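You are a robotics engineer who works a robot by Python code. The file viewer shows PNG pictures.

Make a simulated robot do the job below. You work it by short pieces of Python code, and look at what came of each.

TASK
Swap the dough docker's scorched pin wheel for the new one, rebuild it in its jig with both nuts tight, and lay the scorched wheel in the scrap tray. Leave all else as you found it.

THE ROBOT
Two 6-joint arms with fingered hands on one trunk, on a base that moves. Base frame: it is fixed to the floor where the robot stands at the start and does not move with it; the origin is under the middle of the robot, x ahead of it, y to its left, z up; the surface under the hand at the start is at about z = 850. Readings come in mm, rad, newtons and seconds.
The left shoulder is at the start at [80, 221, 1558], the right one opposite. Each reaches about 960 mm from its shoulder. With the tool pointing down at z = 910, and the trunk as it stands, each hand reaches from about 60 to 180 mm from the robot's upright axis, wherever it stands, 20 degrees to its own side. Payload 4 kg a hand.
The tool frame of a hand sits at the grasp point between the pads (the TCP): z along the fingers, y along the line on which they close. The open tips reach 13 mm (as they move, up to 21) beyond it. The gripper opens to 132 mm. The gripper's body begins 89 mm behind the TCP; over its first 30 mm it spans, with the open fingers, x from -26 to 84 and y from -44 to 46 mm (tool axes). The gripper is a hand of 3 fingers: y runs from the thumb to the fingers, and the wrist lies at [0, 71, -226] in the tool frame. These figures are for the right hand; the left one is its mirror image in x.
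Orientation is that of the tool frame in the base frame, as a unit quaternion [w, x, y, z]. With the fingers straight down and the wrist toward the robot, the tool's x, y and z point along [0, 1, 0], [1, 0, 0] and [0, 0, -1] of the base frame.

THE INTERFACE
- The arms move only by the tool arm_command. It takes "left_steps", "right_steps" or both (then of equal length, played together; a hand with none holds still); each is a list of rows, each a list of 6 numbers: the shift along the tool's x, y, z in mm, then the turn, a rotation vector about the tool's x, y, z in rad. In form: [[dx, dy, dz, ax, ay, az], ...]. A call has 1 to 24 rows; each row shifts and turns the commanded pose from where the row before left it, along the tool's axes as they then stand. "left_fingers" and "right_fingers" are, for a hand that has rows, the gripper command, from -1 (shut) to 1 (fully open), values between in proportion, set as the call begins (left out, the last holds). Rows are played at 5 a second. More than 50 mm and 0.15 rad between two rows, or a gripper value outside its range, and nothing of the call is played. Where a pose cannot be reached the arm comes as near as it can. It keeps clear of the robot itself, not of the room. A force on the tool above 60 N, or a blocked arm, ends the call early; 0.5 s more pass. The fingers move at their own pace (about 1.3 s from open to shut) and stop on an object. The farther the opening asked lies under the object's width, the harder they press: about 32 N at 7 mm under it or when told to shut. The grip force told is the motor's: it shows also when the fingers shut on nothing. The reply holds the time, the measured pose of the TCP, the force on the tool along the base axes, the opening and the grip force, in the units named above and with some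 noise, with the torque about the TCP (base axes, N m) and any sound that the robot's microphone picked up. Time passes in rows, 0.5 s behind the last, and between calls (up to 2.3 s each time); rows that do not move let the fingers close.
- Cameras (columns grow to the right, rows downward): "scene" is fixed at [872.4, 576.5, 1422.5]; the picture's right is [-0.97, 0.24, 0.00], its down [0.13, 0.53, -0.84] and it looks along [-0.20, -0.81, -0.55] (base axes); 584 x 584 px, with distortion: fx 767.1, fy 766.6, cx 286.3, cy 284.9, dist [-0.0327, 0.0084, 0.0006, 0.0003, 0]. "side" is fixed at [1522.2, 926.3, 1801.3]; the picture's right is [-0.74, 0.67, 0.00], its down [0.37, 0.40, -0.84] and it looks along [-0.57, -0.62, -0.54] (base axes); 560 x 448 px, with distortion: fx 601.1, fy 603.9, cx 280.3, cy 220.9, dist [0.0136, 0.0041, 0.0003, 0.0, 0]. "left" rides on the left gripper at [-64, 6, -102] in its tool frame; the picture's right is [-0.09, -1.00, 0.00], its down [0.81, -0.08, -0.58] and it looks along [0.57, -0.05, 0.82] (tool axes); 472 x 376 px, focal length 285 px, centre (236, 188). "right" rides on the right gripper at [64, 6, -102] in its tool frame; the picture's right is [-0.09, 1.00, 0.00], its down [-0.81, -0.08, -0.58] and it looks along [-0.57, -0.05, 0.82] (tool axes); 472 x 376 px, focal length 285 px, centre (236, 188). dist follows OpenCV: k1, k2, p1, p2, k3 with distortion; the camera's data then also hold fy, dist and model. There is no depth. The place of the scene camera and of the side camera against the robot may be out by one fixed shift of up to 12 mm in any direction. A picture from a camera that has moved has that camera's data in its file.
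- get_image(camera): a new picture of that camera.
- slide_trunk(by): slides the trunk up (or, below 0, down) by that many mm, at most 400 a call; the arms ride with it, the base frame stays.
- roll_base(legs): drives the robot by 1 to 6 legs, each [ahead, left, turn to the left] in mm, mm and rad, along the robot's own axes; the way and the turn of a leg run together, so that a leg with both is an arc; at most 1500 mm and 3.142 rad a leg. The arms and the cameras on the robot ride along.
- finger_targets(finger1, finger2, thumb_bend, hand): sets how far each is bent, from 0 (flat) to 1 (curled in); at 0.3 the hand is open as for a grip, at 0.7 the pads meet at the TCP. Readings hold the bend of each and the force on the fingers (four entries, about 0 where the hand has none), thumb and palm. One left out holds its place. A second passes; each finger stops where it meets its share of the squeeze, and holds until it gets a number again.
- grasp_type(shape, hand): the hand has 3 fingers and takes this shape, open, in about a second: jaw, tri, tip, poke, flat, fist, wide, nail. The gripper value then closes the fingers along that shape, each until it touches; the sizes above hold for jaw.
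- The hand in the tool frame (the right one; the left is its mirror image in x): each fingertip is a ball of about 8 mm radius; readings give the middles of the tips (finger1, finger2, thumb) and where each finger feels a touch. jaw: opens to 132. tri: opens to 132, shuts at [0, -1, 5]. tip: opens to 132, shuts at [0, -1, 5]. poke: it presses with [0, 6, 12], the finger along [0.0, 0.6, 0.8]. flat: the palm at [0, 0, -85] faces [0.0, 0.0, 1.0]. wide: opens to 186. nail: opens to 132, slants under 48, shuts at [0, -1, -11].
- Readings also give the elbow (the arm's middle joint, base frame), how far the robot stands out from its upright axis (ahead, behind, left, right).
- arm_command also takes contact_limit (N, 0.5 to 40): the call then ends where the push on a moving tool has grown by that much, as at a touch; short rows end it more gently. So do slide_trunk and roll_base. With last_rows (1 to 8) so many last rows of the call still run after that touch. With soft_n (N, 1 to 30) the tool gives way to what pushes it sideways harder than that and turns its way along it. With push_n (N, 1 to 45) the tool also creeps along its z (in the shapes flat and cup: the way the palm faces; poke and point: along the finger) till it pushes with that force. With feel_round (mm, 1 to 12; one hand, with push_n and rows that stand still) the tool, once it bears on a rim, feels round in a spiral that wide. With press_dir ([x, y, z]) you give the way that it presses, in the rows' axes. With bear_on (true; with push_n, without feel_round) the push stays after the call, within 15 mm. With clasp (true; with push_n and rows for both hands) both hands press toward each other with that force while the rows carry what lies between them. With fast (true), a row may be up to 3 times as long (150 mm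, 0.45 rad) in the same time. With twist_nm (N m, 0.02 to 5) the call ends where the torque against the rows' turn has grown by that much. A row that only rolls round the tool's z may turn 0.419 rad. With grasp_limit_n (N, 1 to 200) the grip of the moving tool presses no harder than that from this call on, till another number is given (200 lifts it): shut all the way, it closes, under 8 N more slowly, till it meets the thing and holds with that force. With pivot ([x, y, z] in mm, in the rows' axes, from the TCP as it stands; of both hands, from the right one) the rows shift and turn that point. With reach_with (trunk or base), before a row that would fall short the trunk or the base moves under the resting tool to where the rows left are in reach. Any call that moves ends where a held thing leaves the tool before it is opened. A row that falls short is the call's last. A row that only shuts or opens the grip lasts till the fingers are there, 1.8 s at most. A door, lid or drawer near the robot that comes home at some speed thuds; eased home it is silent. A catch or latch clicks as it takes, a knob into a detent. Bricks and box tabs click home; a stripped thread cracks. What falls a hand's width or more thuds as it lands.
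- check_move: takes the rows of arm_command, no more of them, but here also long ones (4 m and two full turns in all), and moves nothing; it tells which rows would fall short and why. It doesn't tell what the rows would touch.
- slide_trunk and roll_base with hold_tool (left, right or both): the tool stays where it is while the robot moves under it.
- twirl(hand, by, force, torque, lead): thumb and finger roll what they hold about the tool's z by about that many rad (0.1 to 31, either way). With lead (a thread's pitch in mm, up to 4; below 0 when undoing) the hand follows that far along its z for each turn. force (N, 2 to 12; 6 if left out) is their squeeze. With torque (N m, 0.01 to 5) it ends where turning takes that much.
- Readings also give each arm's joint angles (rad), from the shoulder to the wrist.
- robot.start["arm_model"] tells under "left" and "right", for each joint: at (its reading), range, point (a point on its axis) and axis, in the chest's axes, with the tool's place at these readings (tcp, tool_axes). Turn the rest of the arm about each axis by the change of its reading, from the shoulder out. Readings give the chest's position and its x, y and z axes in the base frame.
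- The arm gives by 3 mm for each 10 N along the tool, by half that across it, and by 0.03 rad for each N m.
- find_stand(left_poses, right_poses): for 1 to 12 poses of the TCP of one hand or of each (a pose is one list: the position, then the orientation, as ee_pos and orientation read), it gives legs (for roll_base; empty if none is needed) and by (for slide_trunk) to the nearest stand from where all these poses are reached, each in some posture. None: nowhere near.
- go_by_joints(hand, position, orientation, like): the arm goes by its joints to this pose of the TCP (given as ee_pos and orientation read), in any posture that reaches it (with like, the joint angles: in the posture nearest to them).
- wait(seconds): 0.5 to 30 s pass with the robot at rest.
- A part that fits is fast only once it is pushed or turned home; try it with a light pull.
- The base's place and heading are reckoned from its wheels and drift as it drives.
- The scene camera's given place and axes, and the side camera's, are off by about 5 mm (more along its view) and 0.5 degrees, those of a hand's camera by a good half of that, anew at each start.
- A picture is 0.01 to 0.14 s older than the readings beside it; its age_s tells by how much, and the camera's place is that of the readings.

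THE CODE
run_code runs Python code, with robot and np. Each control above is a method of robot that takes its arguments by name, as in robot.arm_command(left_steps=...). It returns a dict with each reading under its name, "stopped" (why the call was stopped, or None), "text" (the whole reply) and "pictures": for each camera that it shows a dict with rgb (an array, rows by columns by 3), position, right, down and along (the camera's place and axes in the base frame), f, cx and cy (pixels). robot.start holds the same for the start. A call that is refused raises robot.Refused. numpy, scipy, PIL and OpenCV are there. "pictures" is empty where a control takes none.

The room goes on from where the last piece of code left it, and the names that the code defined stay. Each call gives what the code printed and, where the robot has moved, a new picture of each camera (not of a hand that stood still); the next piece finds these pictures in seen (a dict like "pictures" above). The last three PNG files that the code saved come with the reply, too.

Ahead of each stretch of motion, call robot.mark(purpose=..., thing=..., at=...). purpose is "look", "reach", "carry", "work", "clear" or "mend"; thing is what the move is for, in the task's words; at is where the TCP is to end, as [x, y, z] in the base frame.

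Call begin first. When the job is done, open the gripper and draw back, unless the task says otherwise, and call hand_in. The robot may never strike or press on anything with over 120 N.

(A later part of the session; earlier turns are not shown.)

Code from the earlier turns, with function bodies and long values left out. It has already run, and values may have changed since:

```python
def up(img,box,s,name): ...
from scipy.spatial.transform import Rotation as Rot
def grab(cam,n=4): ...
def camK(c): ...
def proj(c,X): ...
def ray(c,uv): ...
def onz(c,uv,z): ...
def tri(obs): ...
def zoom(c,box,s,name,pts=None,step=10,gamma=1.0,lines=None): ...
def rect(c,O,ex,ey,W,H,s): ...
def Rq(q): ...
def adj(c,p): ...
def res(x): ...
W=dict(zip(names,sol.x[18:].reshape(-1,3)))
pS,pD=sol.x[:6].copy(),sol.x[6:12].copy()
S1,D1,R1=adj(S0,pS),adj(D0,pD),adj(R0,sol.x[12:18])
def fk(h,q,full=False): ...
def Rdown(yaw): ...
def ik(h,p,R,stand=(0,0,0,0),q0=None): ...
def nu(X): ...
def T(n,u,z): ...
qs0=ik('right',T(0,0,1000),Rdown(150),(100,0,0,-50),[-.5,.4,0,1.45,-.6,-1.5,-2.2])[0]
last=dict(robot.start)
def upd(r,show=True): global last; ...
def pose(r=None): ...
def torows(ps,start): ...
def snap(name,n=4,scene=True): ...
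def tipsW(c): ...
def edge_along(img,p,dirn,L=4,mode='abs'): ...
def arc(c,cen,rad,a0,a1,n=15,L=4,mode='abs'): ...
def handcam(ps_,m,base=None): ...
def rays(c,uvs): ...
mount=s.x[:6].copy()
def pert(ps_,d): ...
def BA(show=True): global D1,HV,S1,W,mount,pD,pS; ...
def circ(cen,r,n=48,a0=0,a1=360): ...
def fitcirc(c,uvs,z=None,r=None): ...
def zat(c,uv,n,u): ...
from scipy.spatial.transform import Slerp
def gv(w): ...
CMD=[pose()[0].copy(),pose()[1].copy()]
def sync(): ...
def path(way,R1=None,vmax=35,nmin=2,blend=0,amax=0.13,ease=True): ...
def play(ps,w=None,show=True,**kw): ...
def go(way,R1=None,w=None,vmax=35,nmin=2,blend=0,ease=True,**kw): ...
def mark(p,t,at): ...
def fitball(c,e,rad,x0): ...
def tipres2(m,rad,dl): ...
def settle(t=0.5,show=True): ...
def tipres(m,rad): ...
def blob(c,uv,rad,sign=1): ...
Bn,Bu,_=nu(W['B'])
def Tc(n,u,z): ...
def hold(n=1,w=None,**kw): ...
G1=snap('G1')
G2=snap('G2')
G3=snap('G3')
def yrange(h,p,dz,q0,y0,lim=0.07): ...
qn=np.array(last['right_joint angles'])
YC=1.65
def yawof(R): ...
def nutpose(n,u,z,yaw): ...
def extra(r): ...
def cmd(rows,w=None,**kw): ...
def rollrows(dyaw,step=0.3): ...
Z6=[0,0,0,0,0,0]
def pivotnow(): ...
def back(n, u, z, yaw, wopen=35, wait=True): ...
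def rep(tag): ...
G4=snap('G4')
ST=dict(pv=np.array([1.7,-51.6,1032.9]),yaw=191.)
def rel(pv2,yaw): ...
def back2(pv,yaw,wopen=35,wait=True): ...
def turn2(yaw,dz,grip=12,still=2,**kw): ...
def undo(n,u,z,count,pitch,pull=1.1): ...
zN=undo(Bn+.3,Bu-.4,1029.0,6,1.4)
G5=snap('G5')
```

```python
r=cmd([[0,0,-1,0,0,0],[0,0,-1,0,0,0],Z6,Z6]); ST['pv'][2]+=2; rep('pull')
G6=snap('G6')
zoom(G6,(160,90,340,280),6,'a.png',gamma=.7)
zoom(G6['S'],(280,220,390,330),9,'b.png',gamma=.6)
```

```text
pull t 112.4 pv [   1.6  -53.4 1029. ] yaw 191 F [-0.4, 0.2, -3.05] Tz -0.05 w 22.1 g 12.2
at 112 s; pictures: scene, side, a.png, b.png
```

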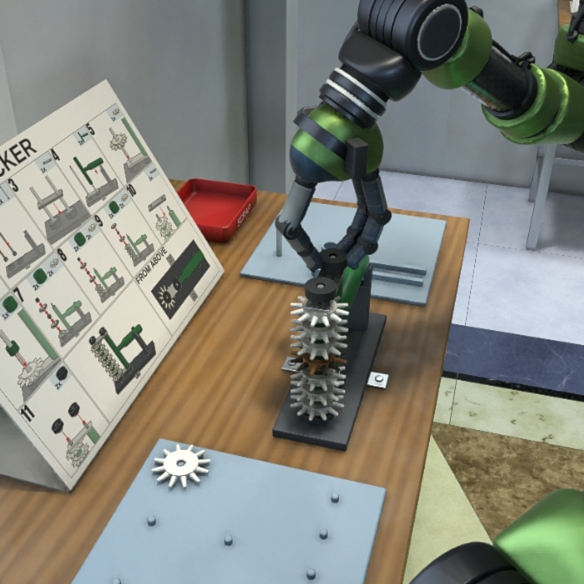

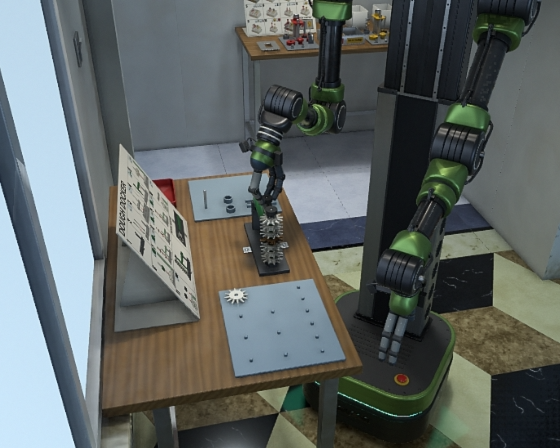

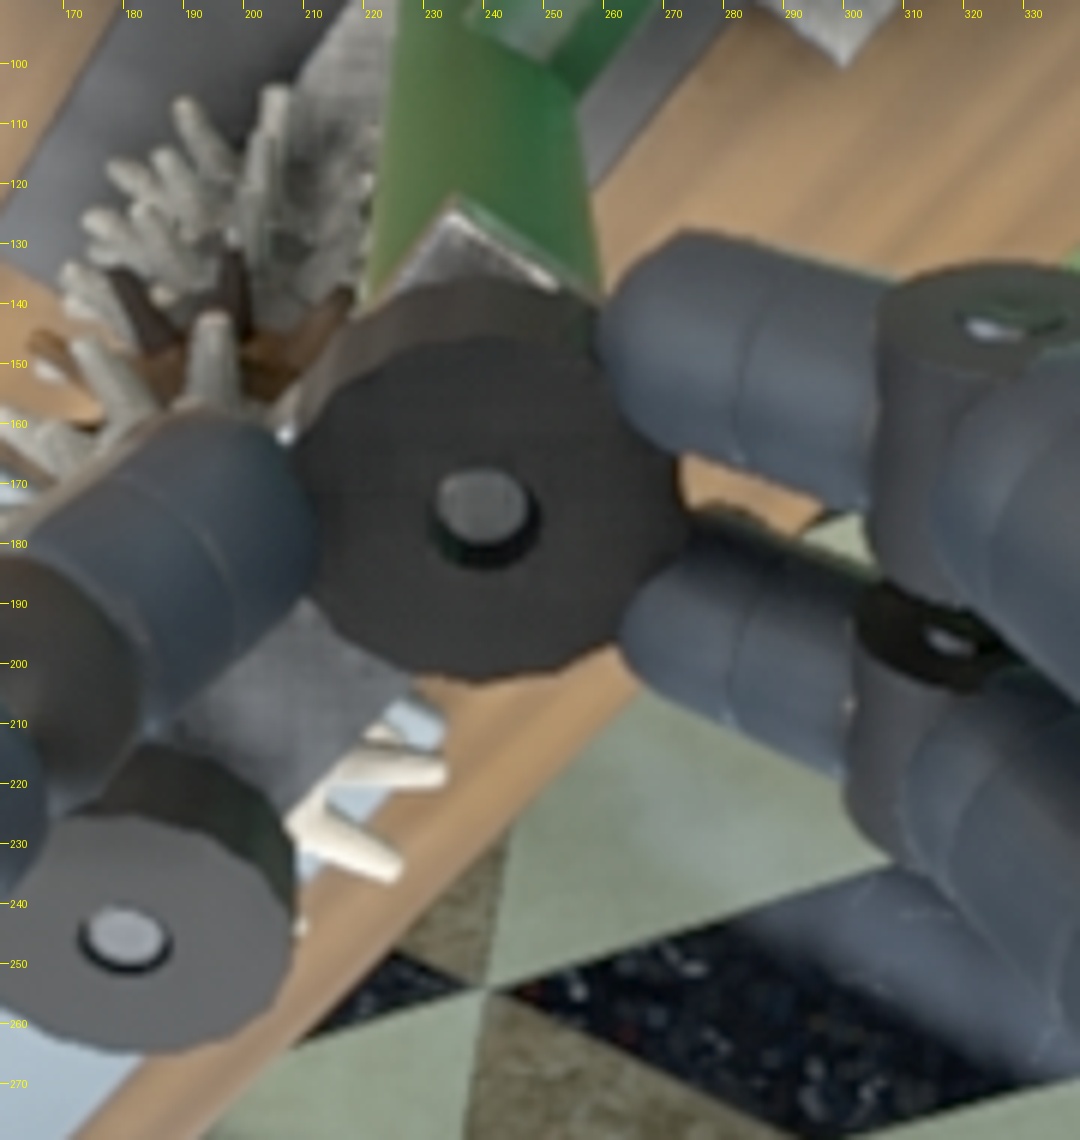

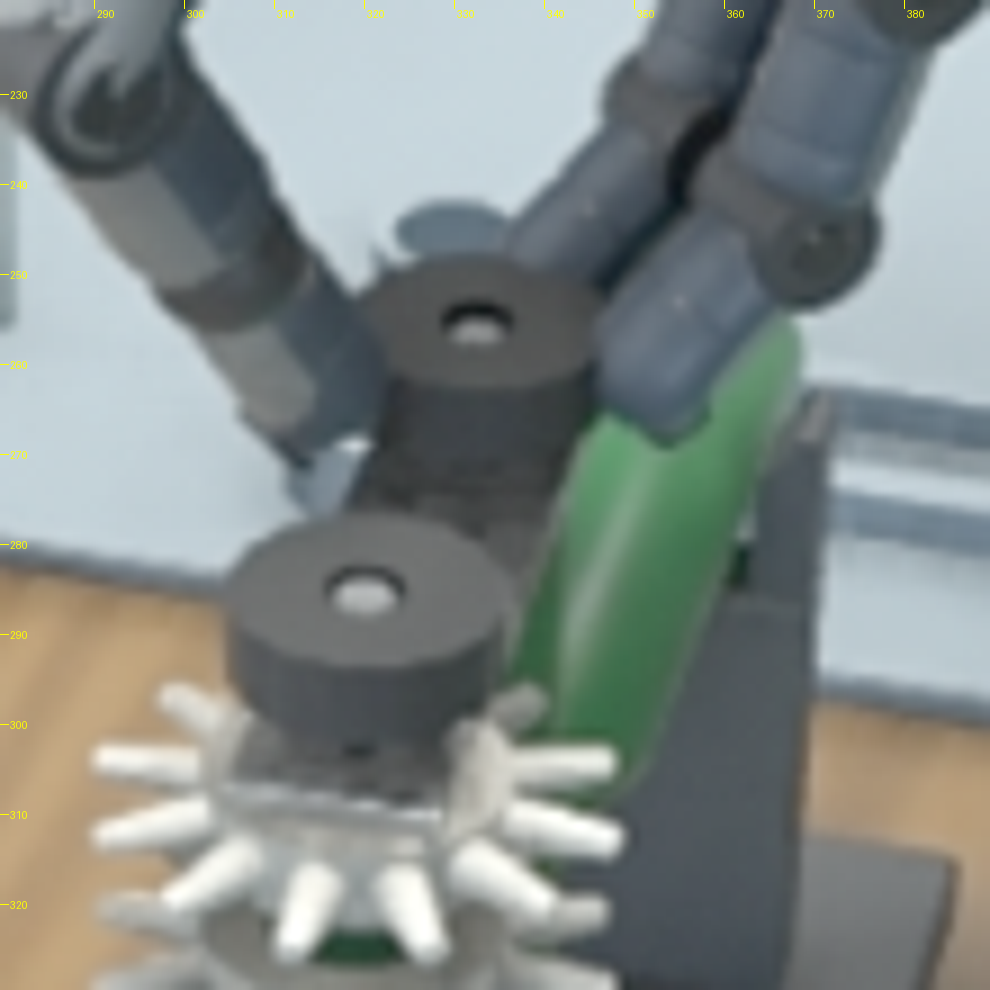

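```python
NST={'B':4}
def undo(n,u,z,count,pitch=1.25,every=3,key='B',y0=127,y1=191):
    for k in range(count):
        back2((n,u,z),y0); a=pivotnow()
        test=(k%every==every-1)
        r=turn2(y1,2.0 if test else 0,still=2 if test else 0); z+=pitch*(y1-y0)/360; NST[key]=NST.get(key,0)+1
        F=r.get('right_mean force',r['right_ft_force']); print(NST[key],'t',r['time_s'],a.round(1),pivotnow().round(1),'F',F,'Tz',r['right_torque'][2],'w',r['right_width'],'TEST' if test else '',r['stopped'] or '',extra(r) or '')
        if (test and F[2]>-0.9) or r['stopped'] or abs(F[0])+abs(F[1])>6: break
    return z
zN=undo(Bn+.3,Bu-.6,1029.3,9)
def look2(name):
    G=snap(name); zoom(G,(160,90,340,280),5,'a.png',gamma=.7); zoom(G['S'],(280,220,390,330),8,'b.png',gamma=.6); return G
look2('G7');
```

```text
5 t 117.5 [   1.5  -52.7 1028.9] [   0.8  -53.1 1029.1] F [-0.6, 0.3, 0.7] Tz 0.02 w 21.2   
6 t 122.1 [   1.9  -51.7 1030.5] [   0.3  -52.6 1029.2] F [-0.1, -0.2, 0.5] Tz -0.02 w 22.1   
7 t 128.3 [   0.3  -52.6 1029.4] [   1.7  -53.6 1029.4] F [-0.06, 0.53, -2.68] Tz 0.01 w 22.9 TEST  
8 t 133.0 [   1.6  -53.6 1029.5] [   1.6  -54.5 1029.7] F [-0.9, -0.7, -0.2] Tz -0.01 w 22.2   
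9 t 137.6 [   2.8  -53.4 1030.1] [   1.6  -53.8 1029.4] F [0.7, 0.1, -0.3] Tz -0.04 w 22.7   
10 t 142.7 [   1.4  -54.2 1030.1] [   1.4  -52.4 1030.3] F [-0.16, -0.04, -3.45] Tz -0.03 w 25.2 TEST  
11 t 147.5 [   1.   -54.4 1029.1] [   1.7  -52.  1029.3] F [-0.4, 0.8, -0.6] Tz -0.05 w 22.0   
12 t 152.7 [   1.4  -50.9 1031.9] [   2.7  -51.8 1030.3] F [-0.6, -0.7, -0.4] Tz -0.04 w 22.7   
13 t 157.6 [   0.8  -52.8 1031.2] [   2.2  -52.  1031.9] F [-0.16, 0.38, -3.61] Tz -0.05 w 21.2 TEST
at 158 s; pictures: scene, side, a.png, b.png
```

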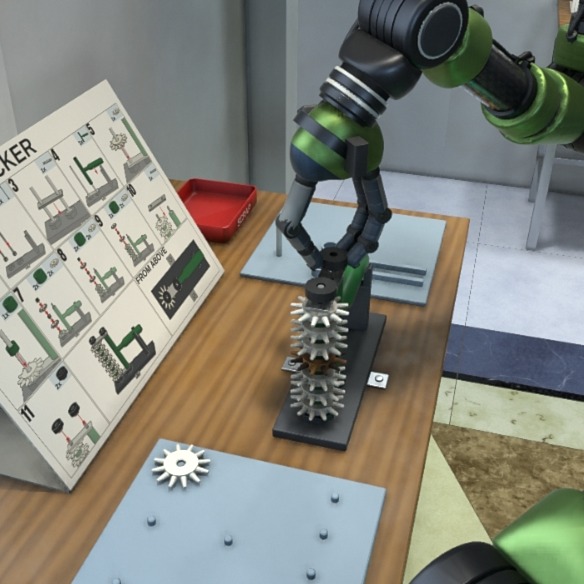

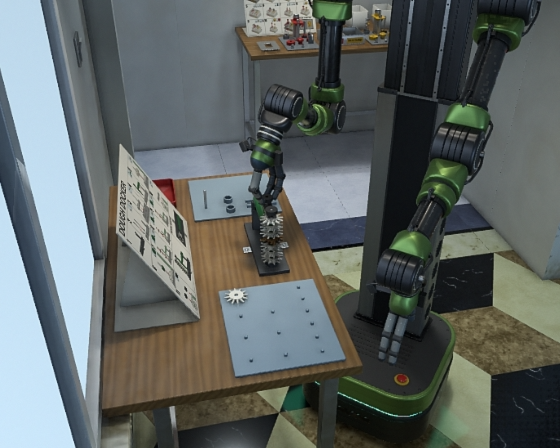

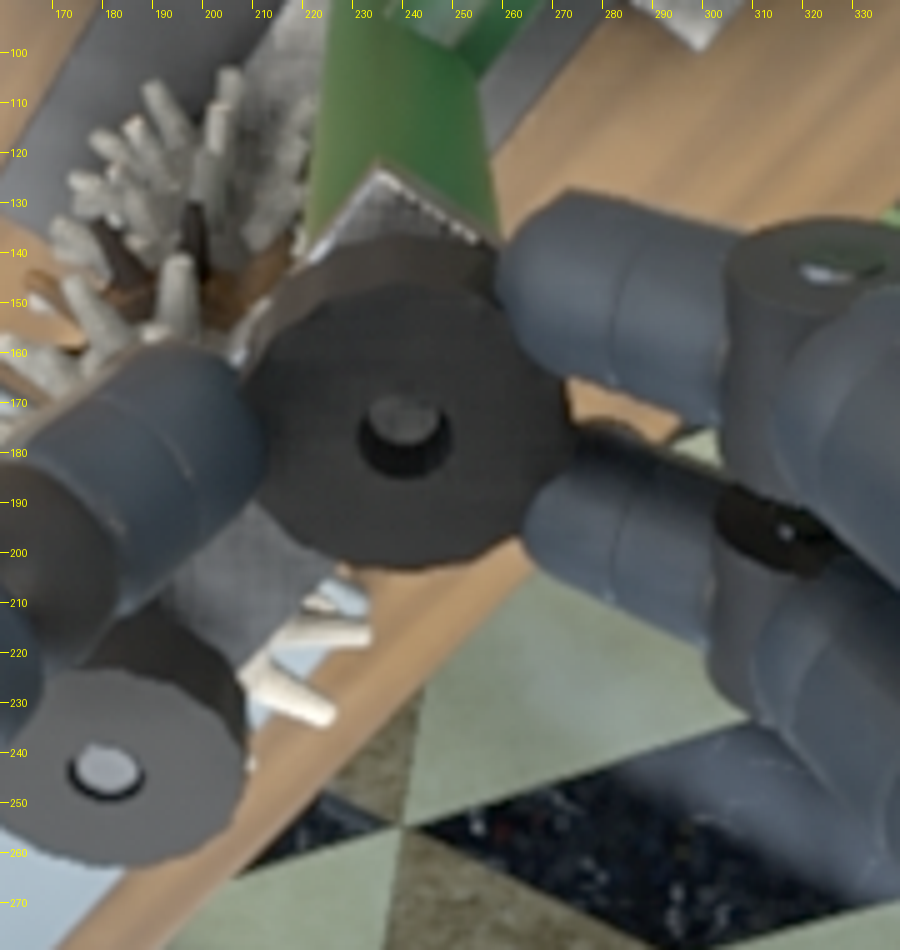

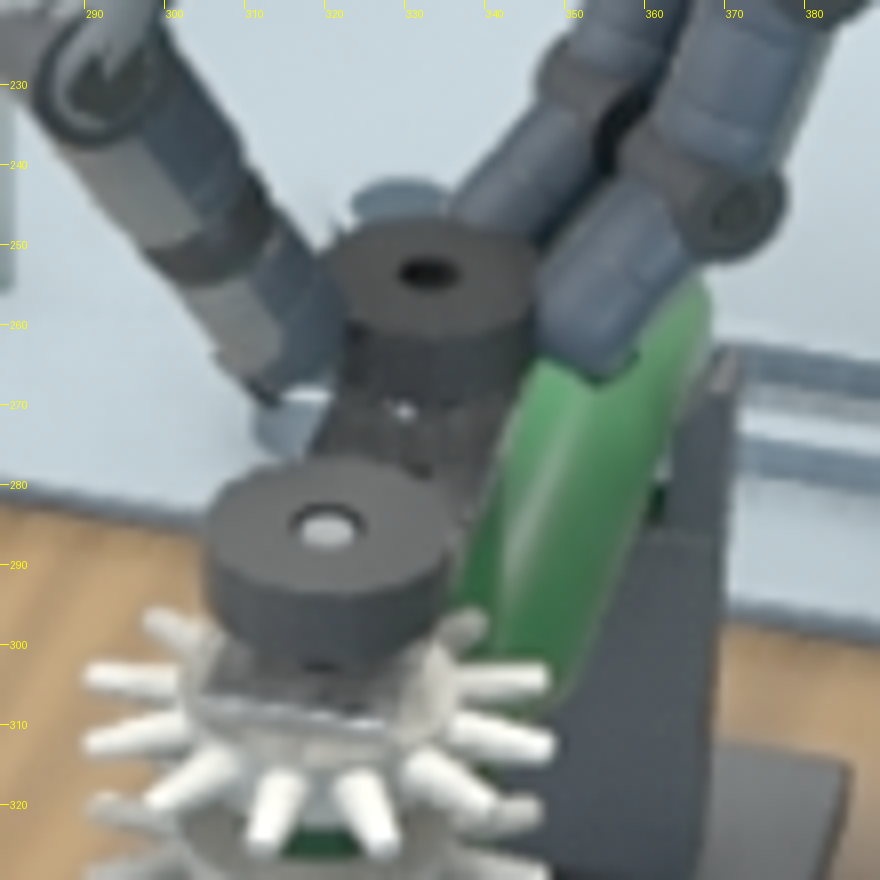

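```python
back2((Bn+.3,Bu-.3,1031.3),150,wopen=42); rep('back')
r=upd(robot.slide_trunk(by=100,hold_tool='right')); sync(); rep('slid'); print([l for l in r['text'].split('\n') if 'allow' in l or 'trunk' in l or 'chest p' in l])
ST['pv']=pivotnow(); ST['yaw']=yawof(pose()[1]); print(ST)
for y in (100,104,108):
    print(y,robot.check_move(right_steps=[[0,0,0,0,0,-np.radians(y-ST['yaw'])]])['text'].split('\n')[0])
for y in (194,197,200):
    print(y,robot.check_move(right_steps=[[0,0,0,0,0,-np.radians(y-ST['yaw'])]])['text'].split('\n')[0])
```

```text
back t 160.6 pv [   2.5  -52.4 1030.2] yaw 150 F [0.0, 0.5, -0.7] Tz -0.02 w 42.8 g 0.1  
t 162.9 nu [   4.46  -51.93 1029.7 ] yaw 150.2 tilt [-0.1 -0.1] F [-0.2, 0.4, 0.7] T [-0.03, 0.04, 0.0] w 42.8 g 0.0 stop: None
slid t 162.9 pv [   2.8  -51.9 1029.7] yaw 150 F [-0.2, 0.4, 0.7] Tz 0.0 w 42.8 g 0.0  
['trunk travel left (down, up): [-836.0, 4.0]', 'chest position: [176.1, -1.5, 1581.5]']
{'pv': array([   2.81,  -51.93, 1029.7 ]), 'yaw': np.float64(150.1580020013673)}
100 every row is in reach
104 every row is in reach
108 every row is in reach
194 every row is in reach
197 every row is in reach
200 right hand would fall short: row 1 (row 1: joint 6 at its end (1 is at the shoulder); short by 1.0 mm and 0.07 rad; no clear posture reaches the last pose from here; it does with the base 71.0 mm ahead and 71.0 to the left; it does with the tool turned by [-0.105, -0.244, 0.0] rad about the base axes; with reach_with the robot looks for a place from which the rows are in reach)
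at 163 s; pictures: scene, right, left, side
```

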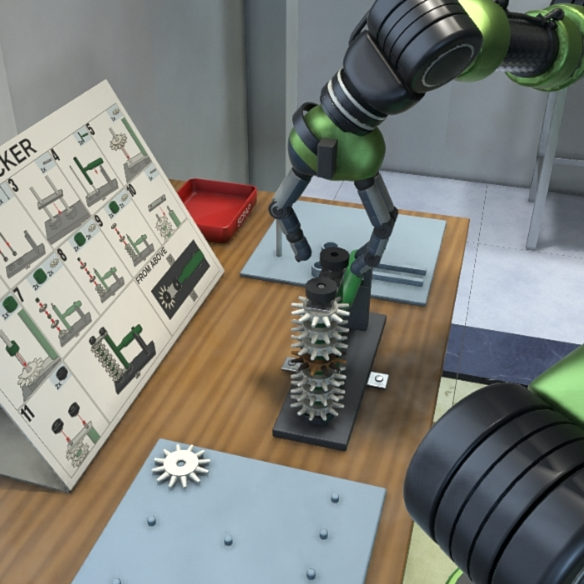

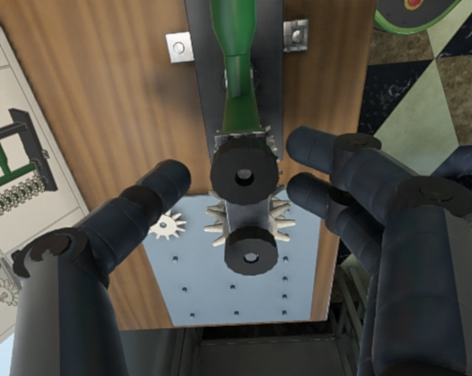

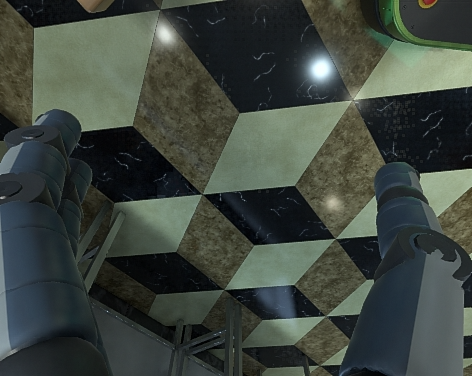

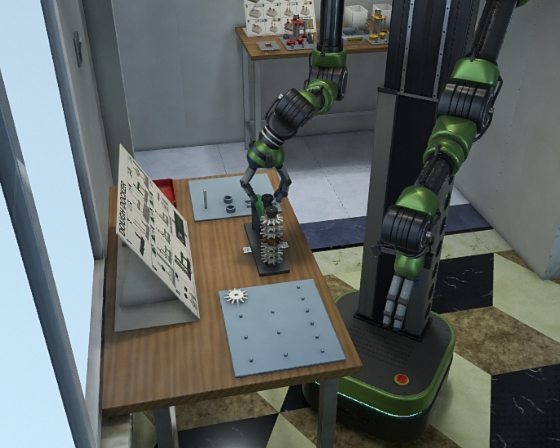

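```python
mark('work','handle-side nut',T(Bn,Bu,1035))
def back2(pv,yaw,wopen=35,wait=True,gain=0.3):
    rows=([Z6] if wait else [])+rollrows(yaw-ST['yaw'],0.32)+[rel(pv,yaw)]
    r=cmd(rows,wopen,pivot=[0,YC,0]); ST['pv']=np.array(pv,float); ST['yaw']=yaw
    e=pivotnow()-ST['pv']; ST['pv']=ST['pv']+gain*e
    return r
def turn2(yaw,dz,grip=12,still=2,**kw):
    rows=[Z6]+rollrows(yaw-ST['yaw'],0.32)+([[0,0,-dz,0,0,0]] if dz else [])+[Z6]*still
    r=cmd(rows,0,pivot=[0,YC,0],grasp_limit_n=grip,**kw); ST['pv'][2]+=dz; ST['yaw']=yaw; return r
zN=undo(Bn+.3,Bu-.4,1031.2,12,y0=105,y1=193)
look2('G8');
```

```text
14 t 167.5 [   0.4  -53.8 1032.4] [   1.5  -53.7 1032.2] F [0.4, -0.8, 0.4] Tz -0.01 w 20.4   
15 t 172.9 [   0.4  -53.5 1034. ] [   1.3  -52.8 1032.4] F [-1.4, 0.2, 0.0] Tz -0.02 w 21.7   
16 t 178.2 [   0.9  -53.8 1032.7] [   0.4  -54.  1032.8] F [0.36, 0.07, -3.49] Tz -0.05 w 22.1 TEST  
17 t 183.8 [   1.2  -52.9 1032.5] [   2.3  -52.3 1032.2] F [-0.2, 0.9, 0.3] Tz -0.03 w 22.3   
18 t 189.2 [   1.5  -53.1 1032.3] [   0.8  -53.3 1032.7] F [-0.8, 0.0, 0.2] Tz 0.0 w 21.6   
19 t 194.3 [   0.7  -52.5 1032. ] [   1.4  -52.4 1035.1] F [0.42, 0.46, -0.35] Tz 0.0 w 23.2 TEST
at 194 s; pictures: scene, right, side, a.png, b.png
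```

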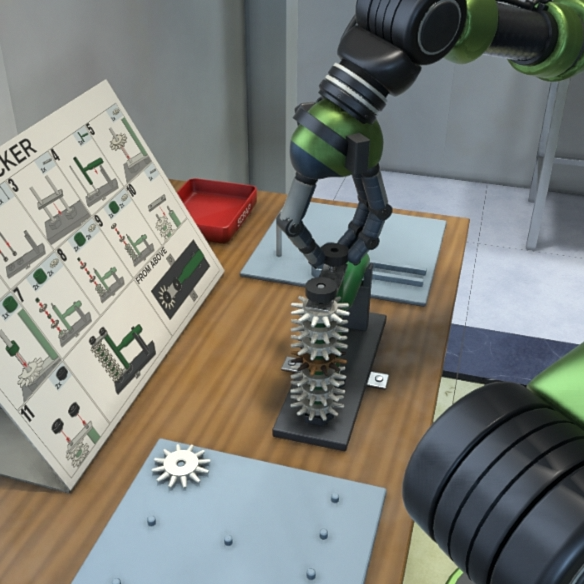

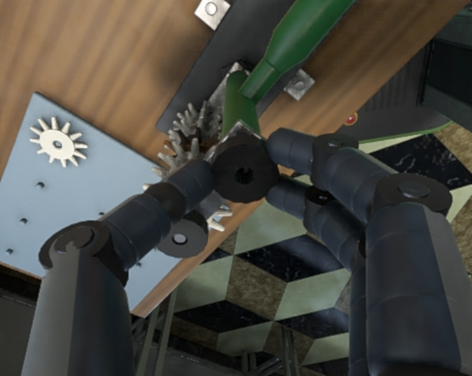

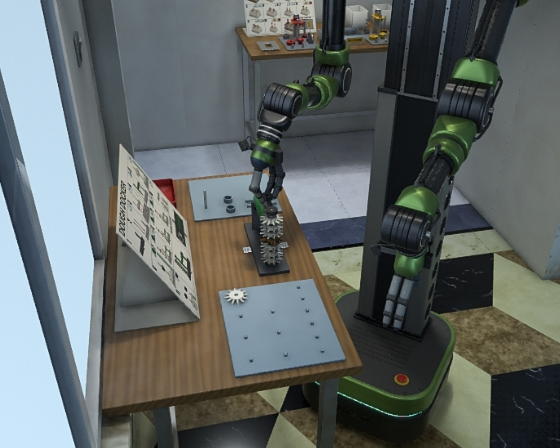

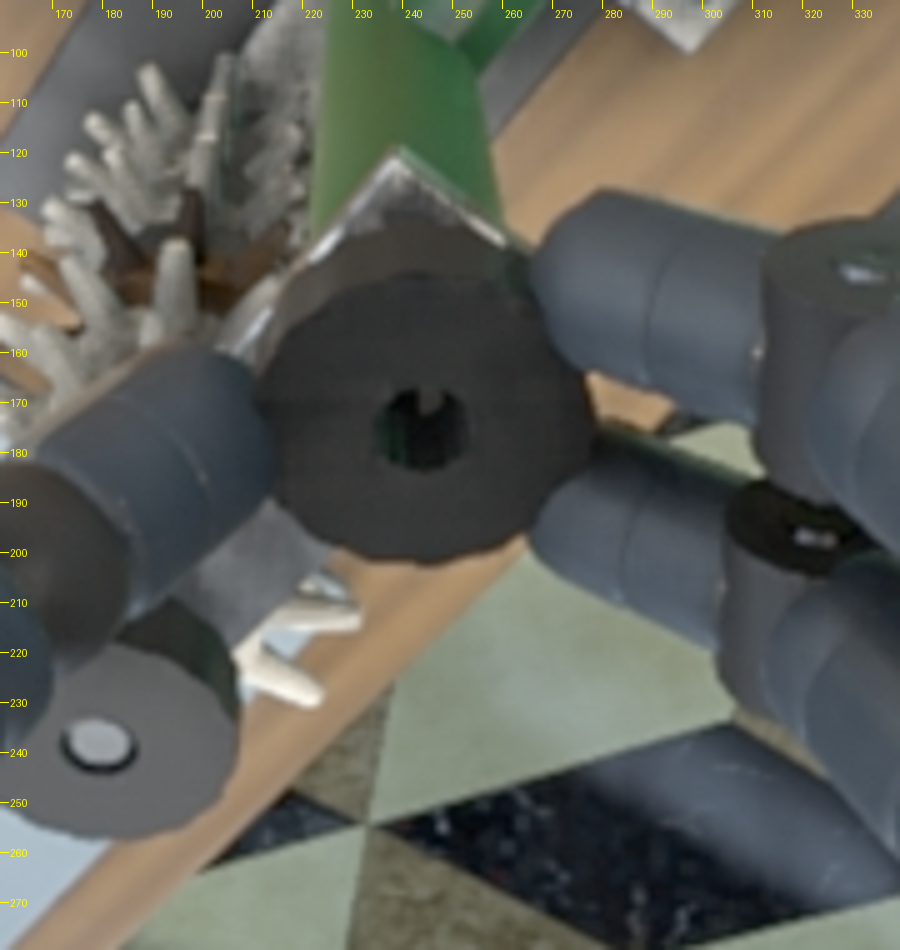

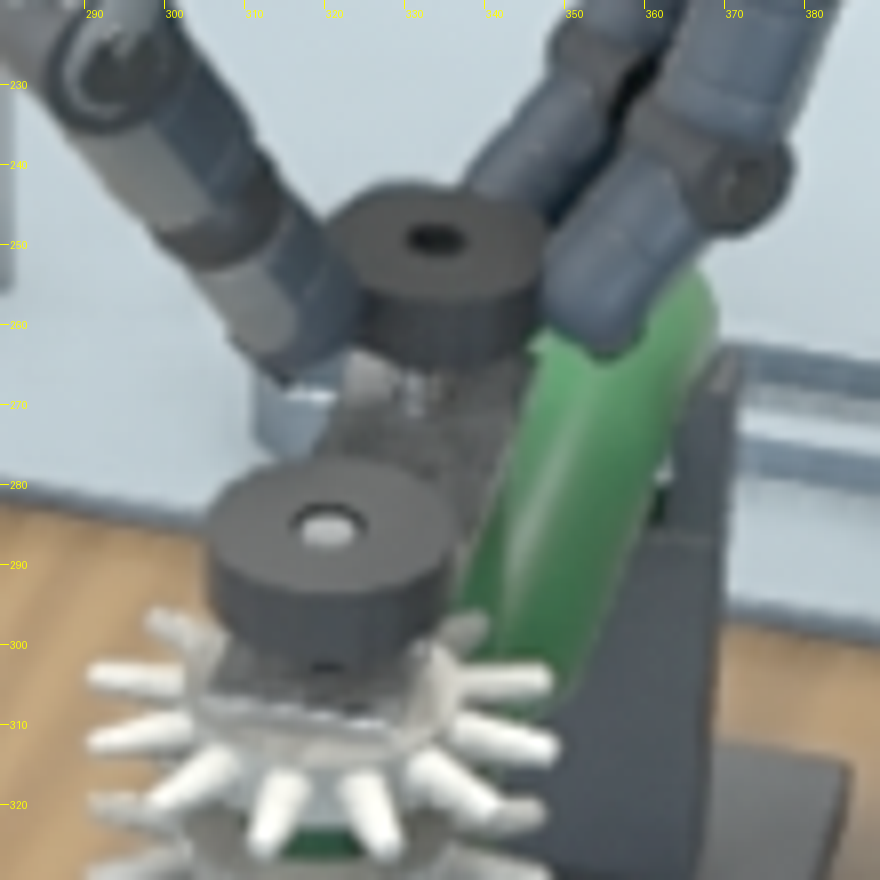

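```python
mark('carry','handle-side nut',T(Bn,Bu,1060))
r=cmd([[0,0,-2,0,0,0]]*3+[[0,0,-4,0,0,0]]*2+[[0,0,-6,0,0,0]]*2,contact_limit=2.5); rep('lift')
ST['pv'][2]+=26
G9=look2('G9')
S_=G9['S']; D_=adj(grab('side',4),pD)
zoom(D_,(195,180,290,235),12,'c.png',gamma=.7)
```

```text
lift t 196.3 pv [   0.9  -53.5 1060. ] yaw 193 F [0.3, 0.5, 0.5] Tz 0.01 w 22.9 g 12.2
at 196 s; pictures: scene, right, side, a.png, b.png, c.png
```

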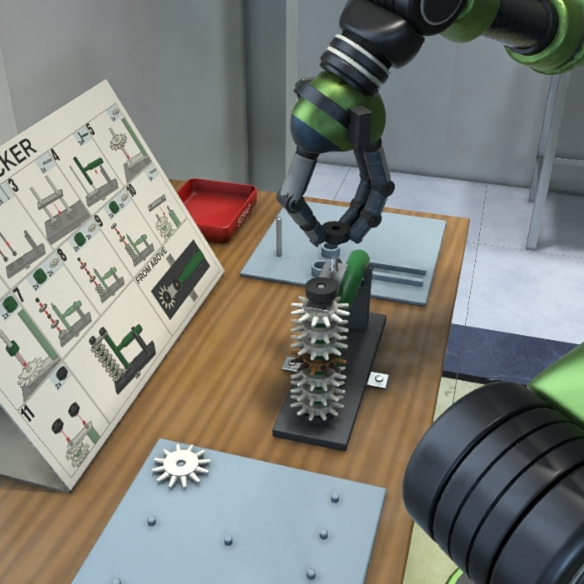

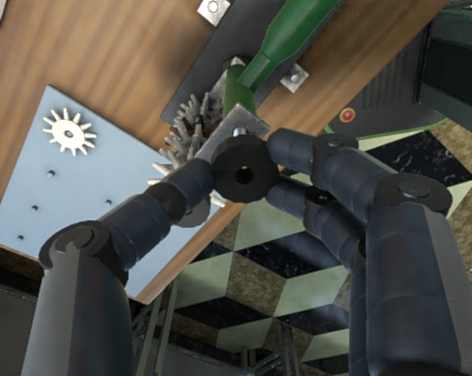

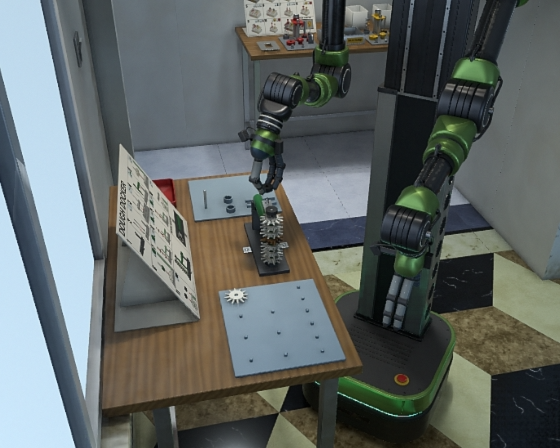

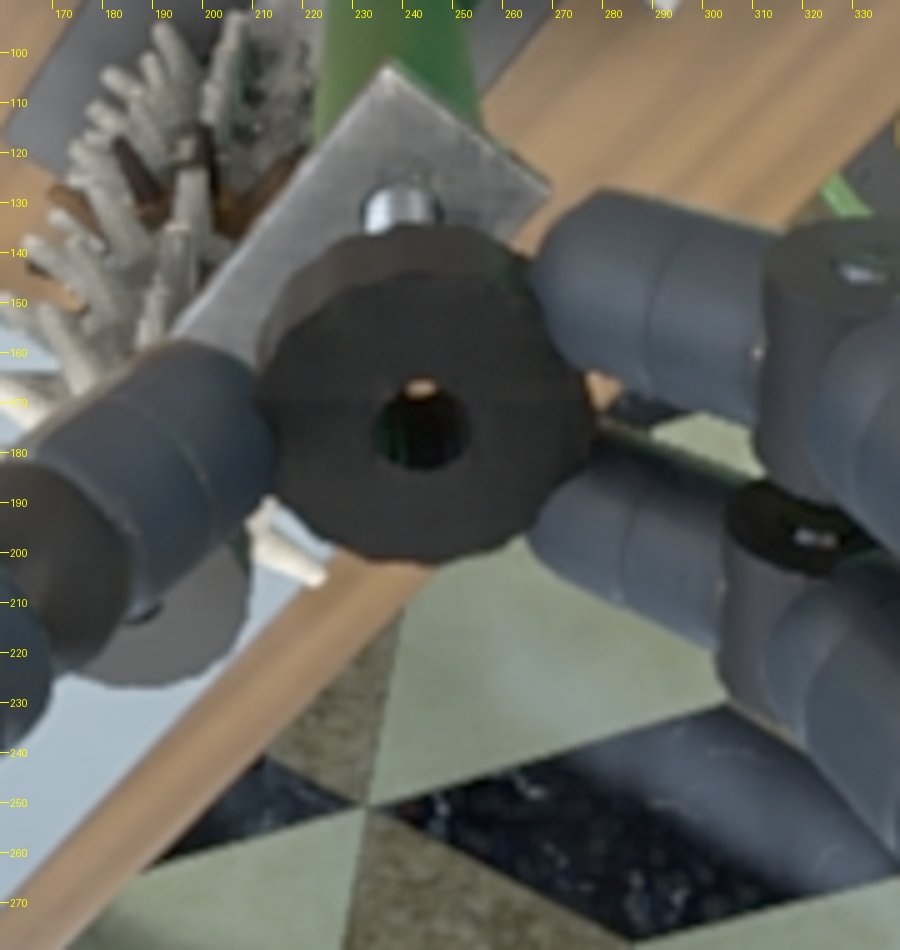

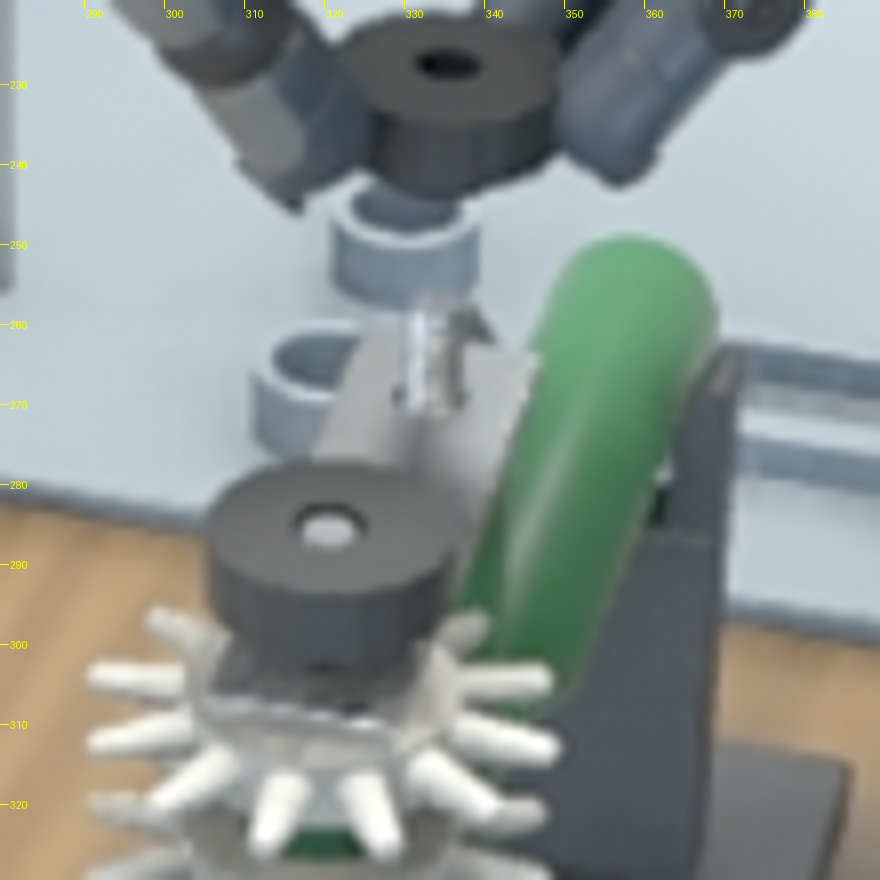

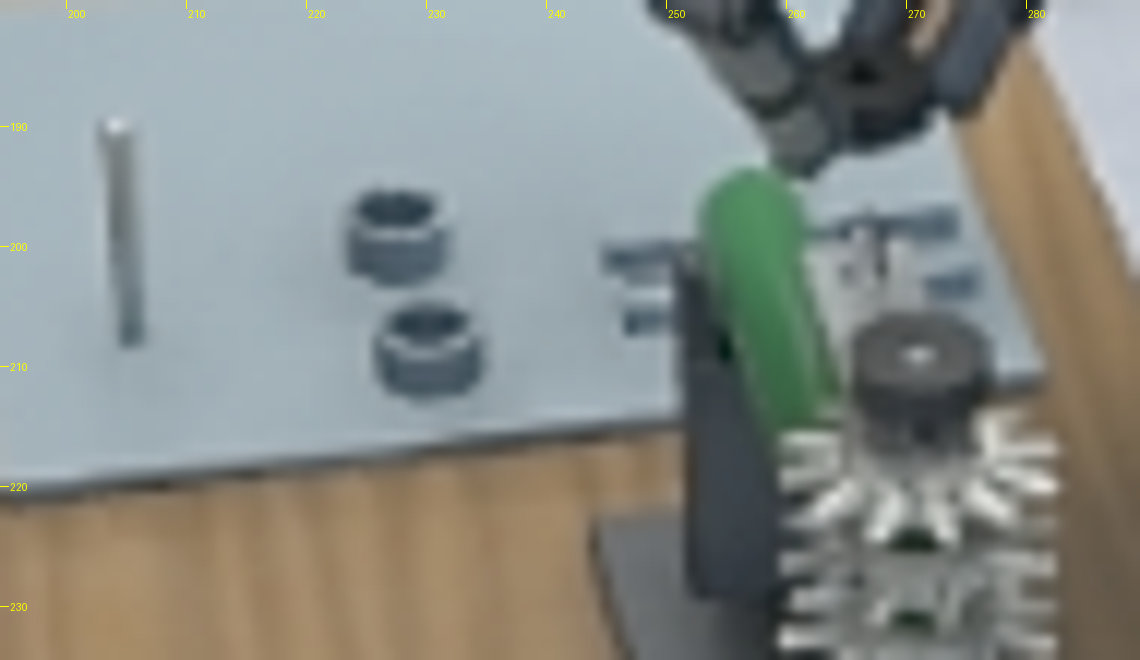

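```python
h=handcam(G9['pose'],mount,G9)
X,e=tri([(h,(243.5,175)),(G9['S'],(335,227))]); p,R=G9['pose']; print(nu(X),e,R.T@(X-p))
cup1=tri([(S1,(319.7,264.3)),(D1,(230,206.3))]); cup2=tri([(S1,(330,245.2)),(D1,(227.4,197))]); print(nu(cup1[0]),cup1[1],nu(cup2[0]),cup2[1])
STAND=[169.6,-2.9,18.15,24]
qn=np.array(last['right_joint angles'])
for p_,y in [(T(-45,-375,875),125),(T(15,-385,875),125),(T(110,-275,875),135),(T(115,-370,875),130),(T(60,-400,875),125),(T(-30,-303,880),150),(T(67,-308,885),150)]:
    print(nu(p_),y,ik('right',p_,Rdown(y),STAND,qs0))
zoom(G9['S'],(300,225,440,310),9,'b.png',gamma=.8)
```

```text
[   1.63  -55.52 1060.28] [0.0, 0.0] [ 2.01  2.45 -0.27]
[  67.56 -274.5   877.48] [0.2, 0.2] [  67.04 -332.74  875.28] [0.1, 0.1]
[ -45. -375.  875.] 125 (array([ 0.77, -0.6 ,  0.  ,  1.83, -0.53, -0.67, -2.31]), np.float64(0.5540001121961851))
[  15. -385.  875.] 125 (array([ 0.85, -0.45,  0.  ,  1.75, -0.43, -0.7 , -2.46]), np.float64(0.5378064518294012))
[ 110. -275.  875.] 135 (array([ 0.51, -0.18,  0.  ,  1.55, -0.51, -0.83, -2.3 ]), np.float64(0.7009881412864098))
[ 115. -370.  875.] 130 (array([ 0.81, -0.21,  0.  ,  1.57, -0.36, -0.74, -2.57]), np.float64(0.4278326508027184))
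[  60. -400.  875.] 125 (array([ 0.91, -0.34,  0.  ,  1.68, -0.37, -0.71, -2.57]), np.float64(0.42827119098006117))
[ -30. -303.  880.] 150 (array([ 0.49, -0.56,  0.  ,  1.83, -0.39, -0.64, -2.55]), np.float64(0.45117678371486614))
[  67. -308.  885.] 150 (array([ 0.65, -0.34,  0.  ,  1.71, -0.2 , -0.69, -2.84]), np.float64(0.16034536447160175))
at 196 s; pictures: b.png
```

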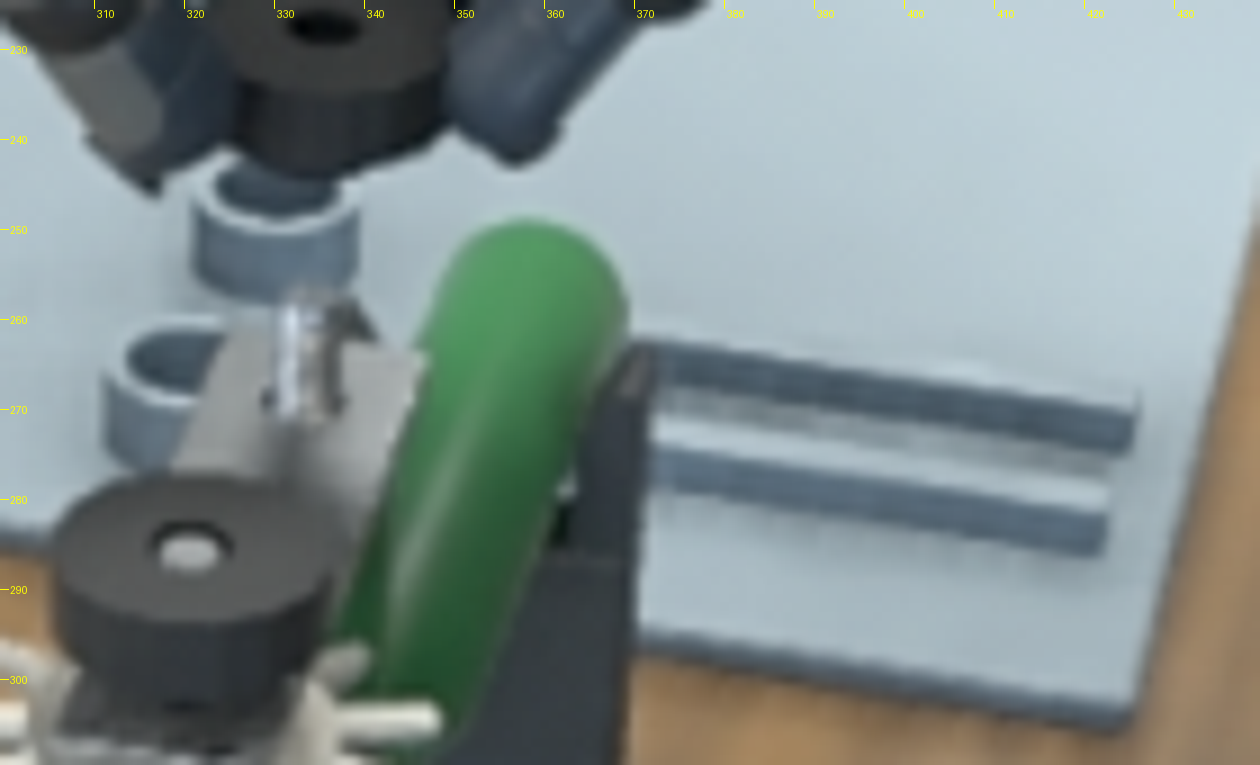

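```python
def path(way,R1=None,vmax=40,nmin=2,blend=0,amax=0.14,ease=True,rf=(0,1)):
    P_=np.array([CMD[0]]+[np.array(w,float) for w in way])
    seg=np.linalg.norm(np.diff(P_,axis=0),axis=1); L=max(seg.sum(),1e-6); cs=np.r_[0,np.cumsum(seg)]
    t=np.linspace(0,L,400); Q=np.stack([np.interp(t,cs,P_[:,k]) for k in range(3)],1)
    if blend:
        w=min(150,max(1,int(blend/L*400)))
        pad=np.vstack([2*Q[0]-Q[w:0:-1],Q,2*Q[-1]-Q[-2:-w-2:-1]]); k=np.ones(2*w+1)/(2*w+1)
        Q=np.stack([np.convolve(pad[:,j],k,'valid') for j in range(3)],1)
    R1=CMD[1] if R1 is None else R1
    ang=np.linalg.norm(Rot.from_matrix(CMD[1].T@R1).as_rotvec())
    k=1.3 if ease else 1
    N=int(min(24,max(nmin,np.ceil(k*L/vmax),np.ceil(ang/amax/(rf[1]-rf[0])+0.5))))
    t=np.arange(1,N+1)/N
    s=0.4*t+0.6*(3*t*t-2*t**3) if ease else t
    sr=np.clip((t-rf[0])/(rf[1]-rf[0]),0,1)
    sl=Slerp([0,1],Rot.from_matrix([CMD[1],R1]))
    return [(np.array([np.interp(x*399,np.arange(400),Q[:,j]) for j in range(3)]),sl(y).as_matrix()) for x,y in zip(s,sr)]
def margins(ps):
    STAND[3]=last['chest position'][2]-1557.6
    q=np.array(last['right_joint angles']); ms=[]
    for p,R in ps:
        q,m=ik('right',p,R,STAND,q); ms.append(m)
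    return np.array(ms)
def go(way,R1=None,w=None,vmax=40,nmin=2,blend=0,ease=True,rf=(0,1),**kw):
    if np.ndim(way[0])==0: way=[way]
    ps=path(way,R1,vmax,nmin,blend,ease=ease,rf=rf)
    ms=margins(ps)
    if ms.min()<0.0: raise RuntimeError('joint margin %s'%ms)
    return play(ps,w,**kw)
def down(d,lim=2.,step=1.5,**kw):
    n=int(np.ceil(d/step)); ps=[(CMD[0]-[0,0,d*(i+1)/n],CMD[1].copy()) for i in range(n)]
    return play(ps,contact_limit=lim,**kw)
sync(); CMD[1]=Rdown(193)
NB=(20,-380); NA=(-45,-372)
mark('carry','handle-side nut',T(*NB,876))
r=go([T(8,-290,1040),T(*NB,950),T(*NB,890)],Rdown(125),blend=40,rf=(0,.6))
K1=snap('K1')
r=down(20,lim=2,step=2)
K2=snap('K2'); zoom(K2,(160,90,340,280),5,'a.png',gamma=.7); zoom(K2['S'],(320,190,430,280),9,'b.png',gamma=.7)
```

```text
t 198.8 nu [   8.5  -274.53 1037.9 ] yaw 133.4 tilt [-0.2 -0.1] F [0.5, -0.2, -0.9] T [-0.01, 0.01, 0.03] w 23.0 g 11.7 stop: None
   meas-cmd [-11.5  105.47 147.9 ] tips [[11.4, 20.4, 4.6], [-11.5, 18.1, 4.4], [0.0, -18.9, 3.3]] ff [5.9, 6.6, 0.0, 0.0, 10.6, 0.1] chest z 1583.0
    ["right hand out of reach, approached as far as the arm can: row 8 (row 8: the arm would meet the robot's body; short by 6.0 mm and 0.017 rad)", "right joints allow a turn about the tool's z of: [1.047, 0.0]"]
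t 201.5 nu [   7.37 -274.37 1019.2 ] yaw 133.4 tilt [-0.3 -0.2] F [0.5, -0.8, -1.1] T [-0.04, 0.01, 0.01] w 23.0 g 11.7 stop: None
   meas-cmd [-12.63 105.63 149.2 ] tips [[11.4, 20.4, 4.6], [-11.5, 18.1, 4.4], [0.0, -18.9, 3.3]] ff [6.1, 6.5, 0.0, 0.1, 10.6, 0.0] chest z 1583.0
    ["right joints allow a turn about the tool's z of: [1.047, 0.0]"]
at 201 s; pictures: scene, right, side, a.png, b.png
```

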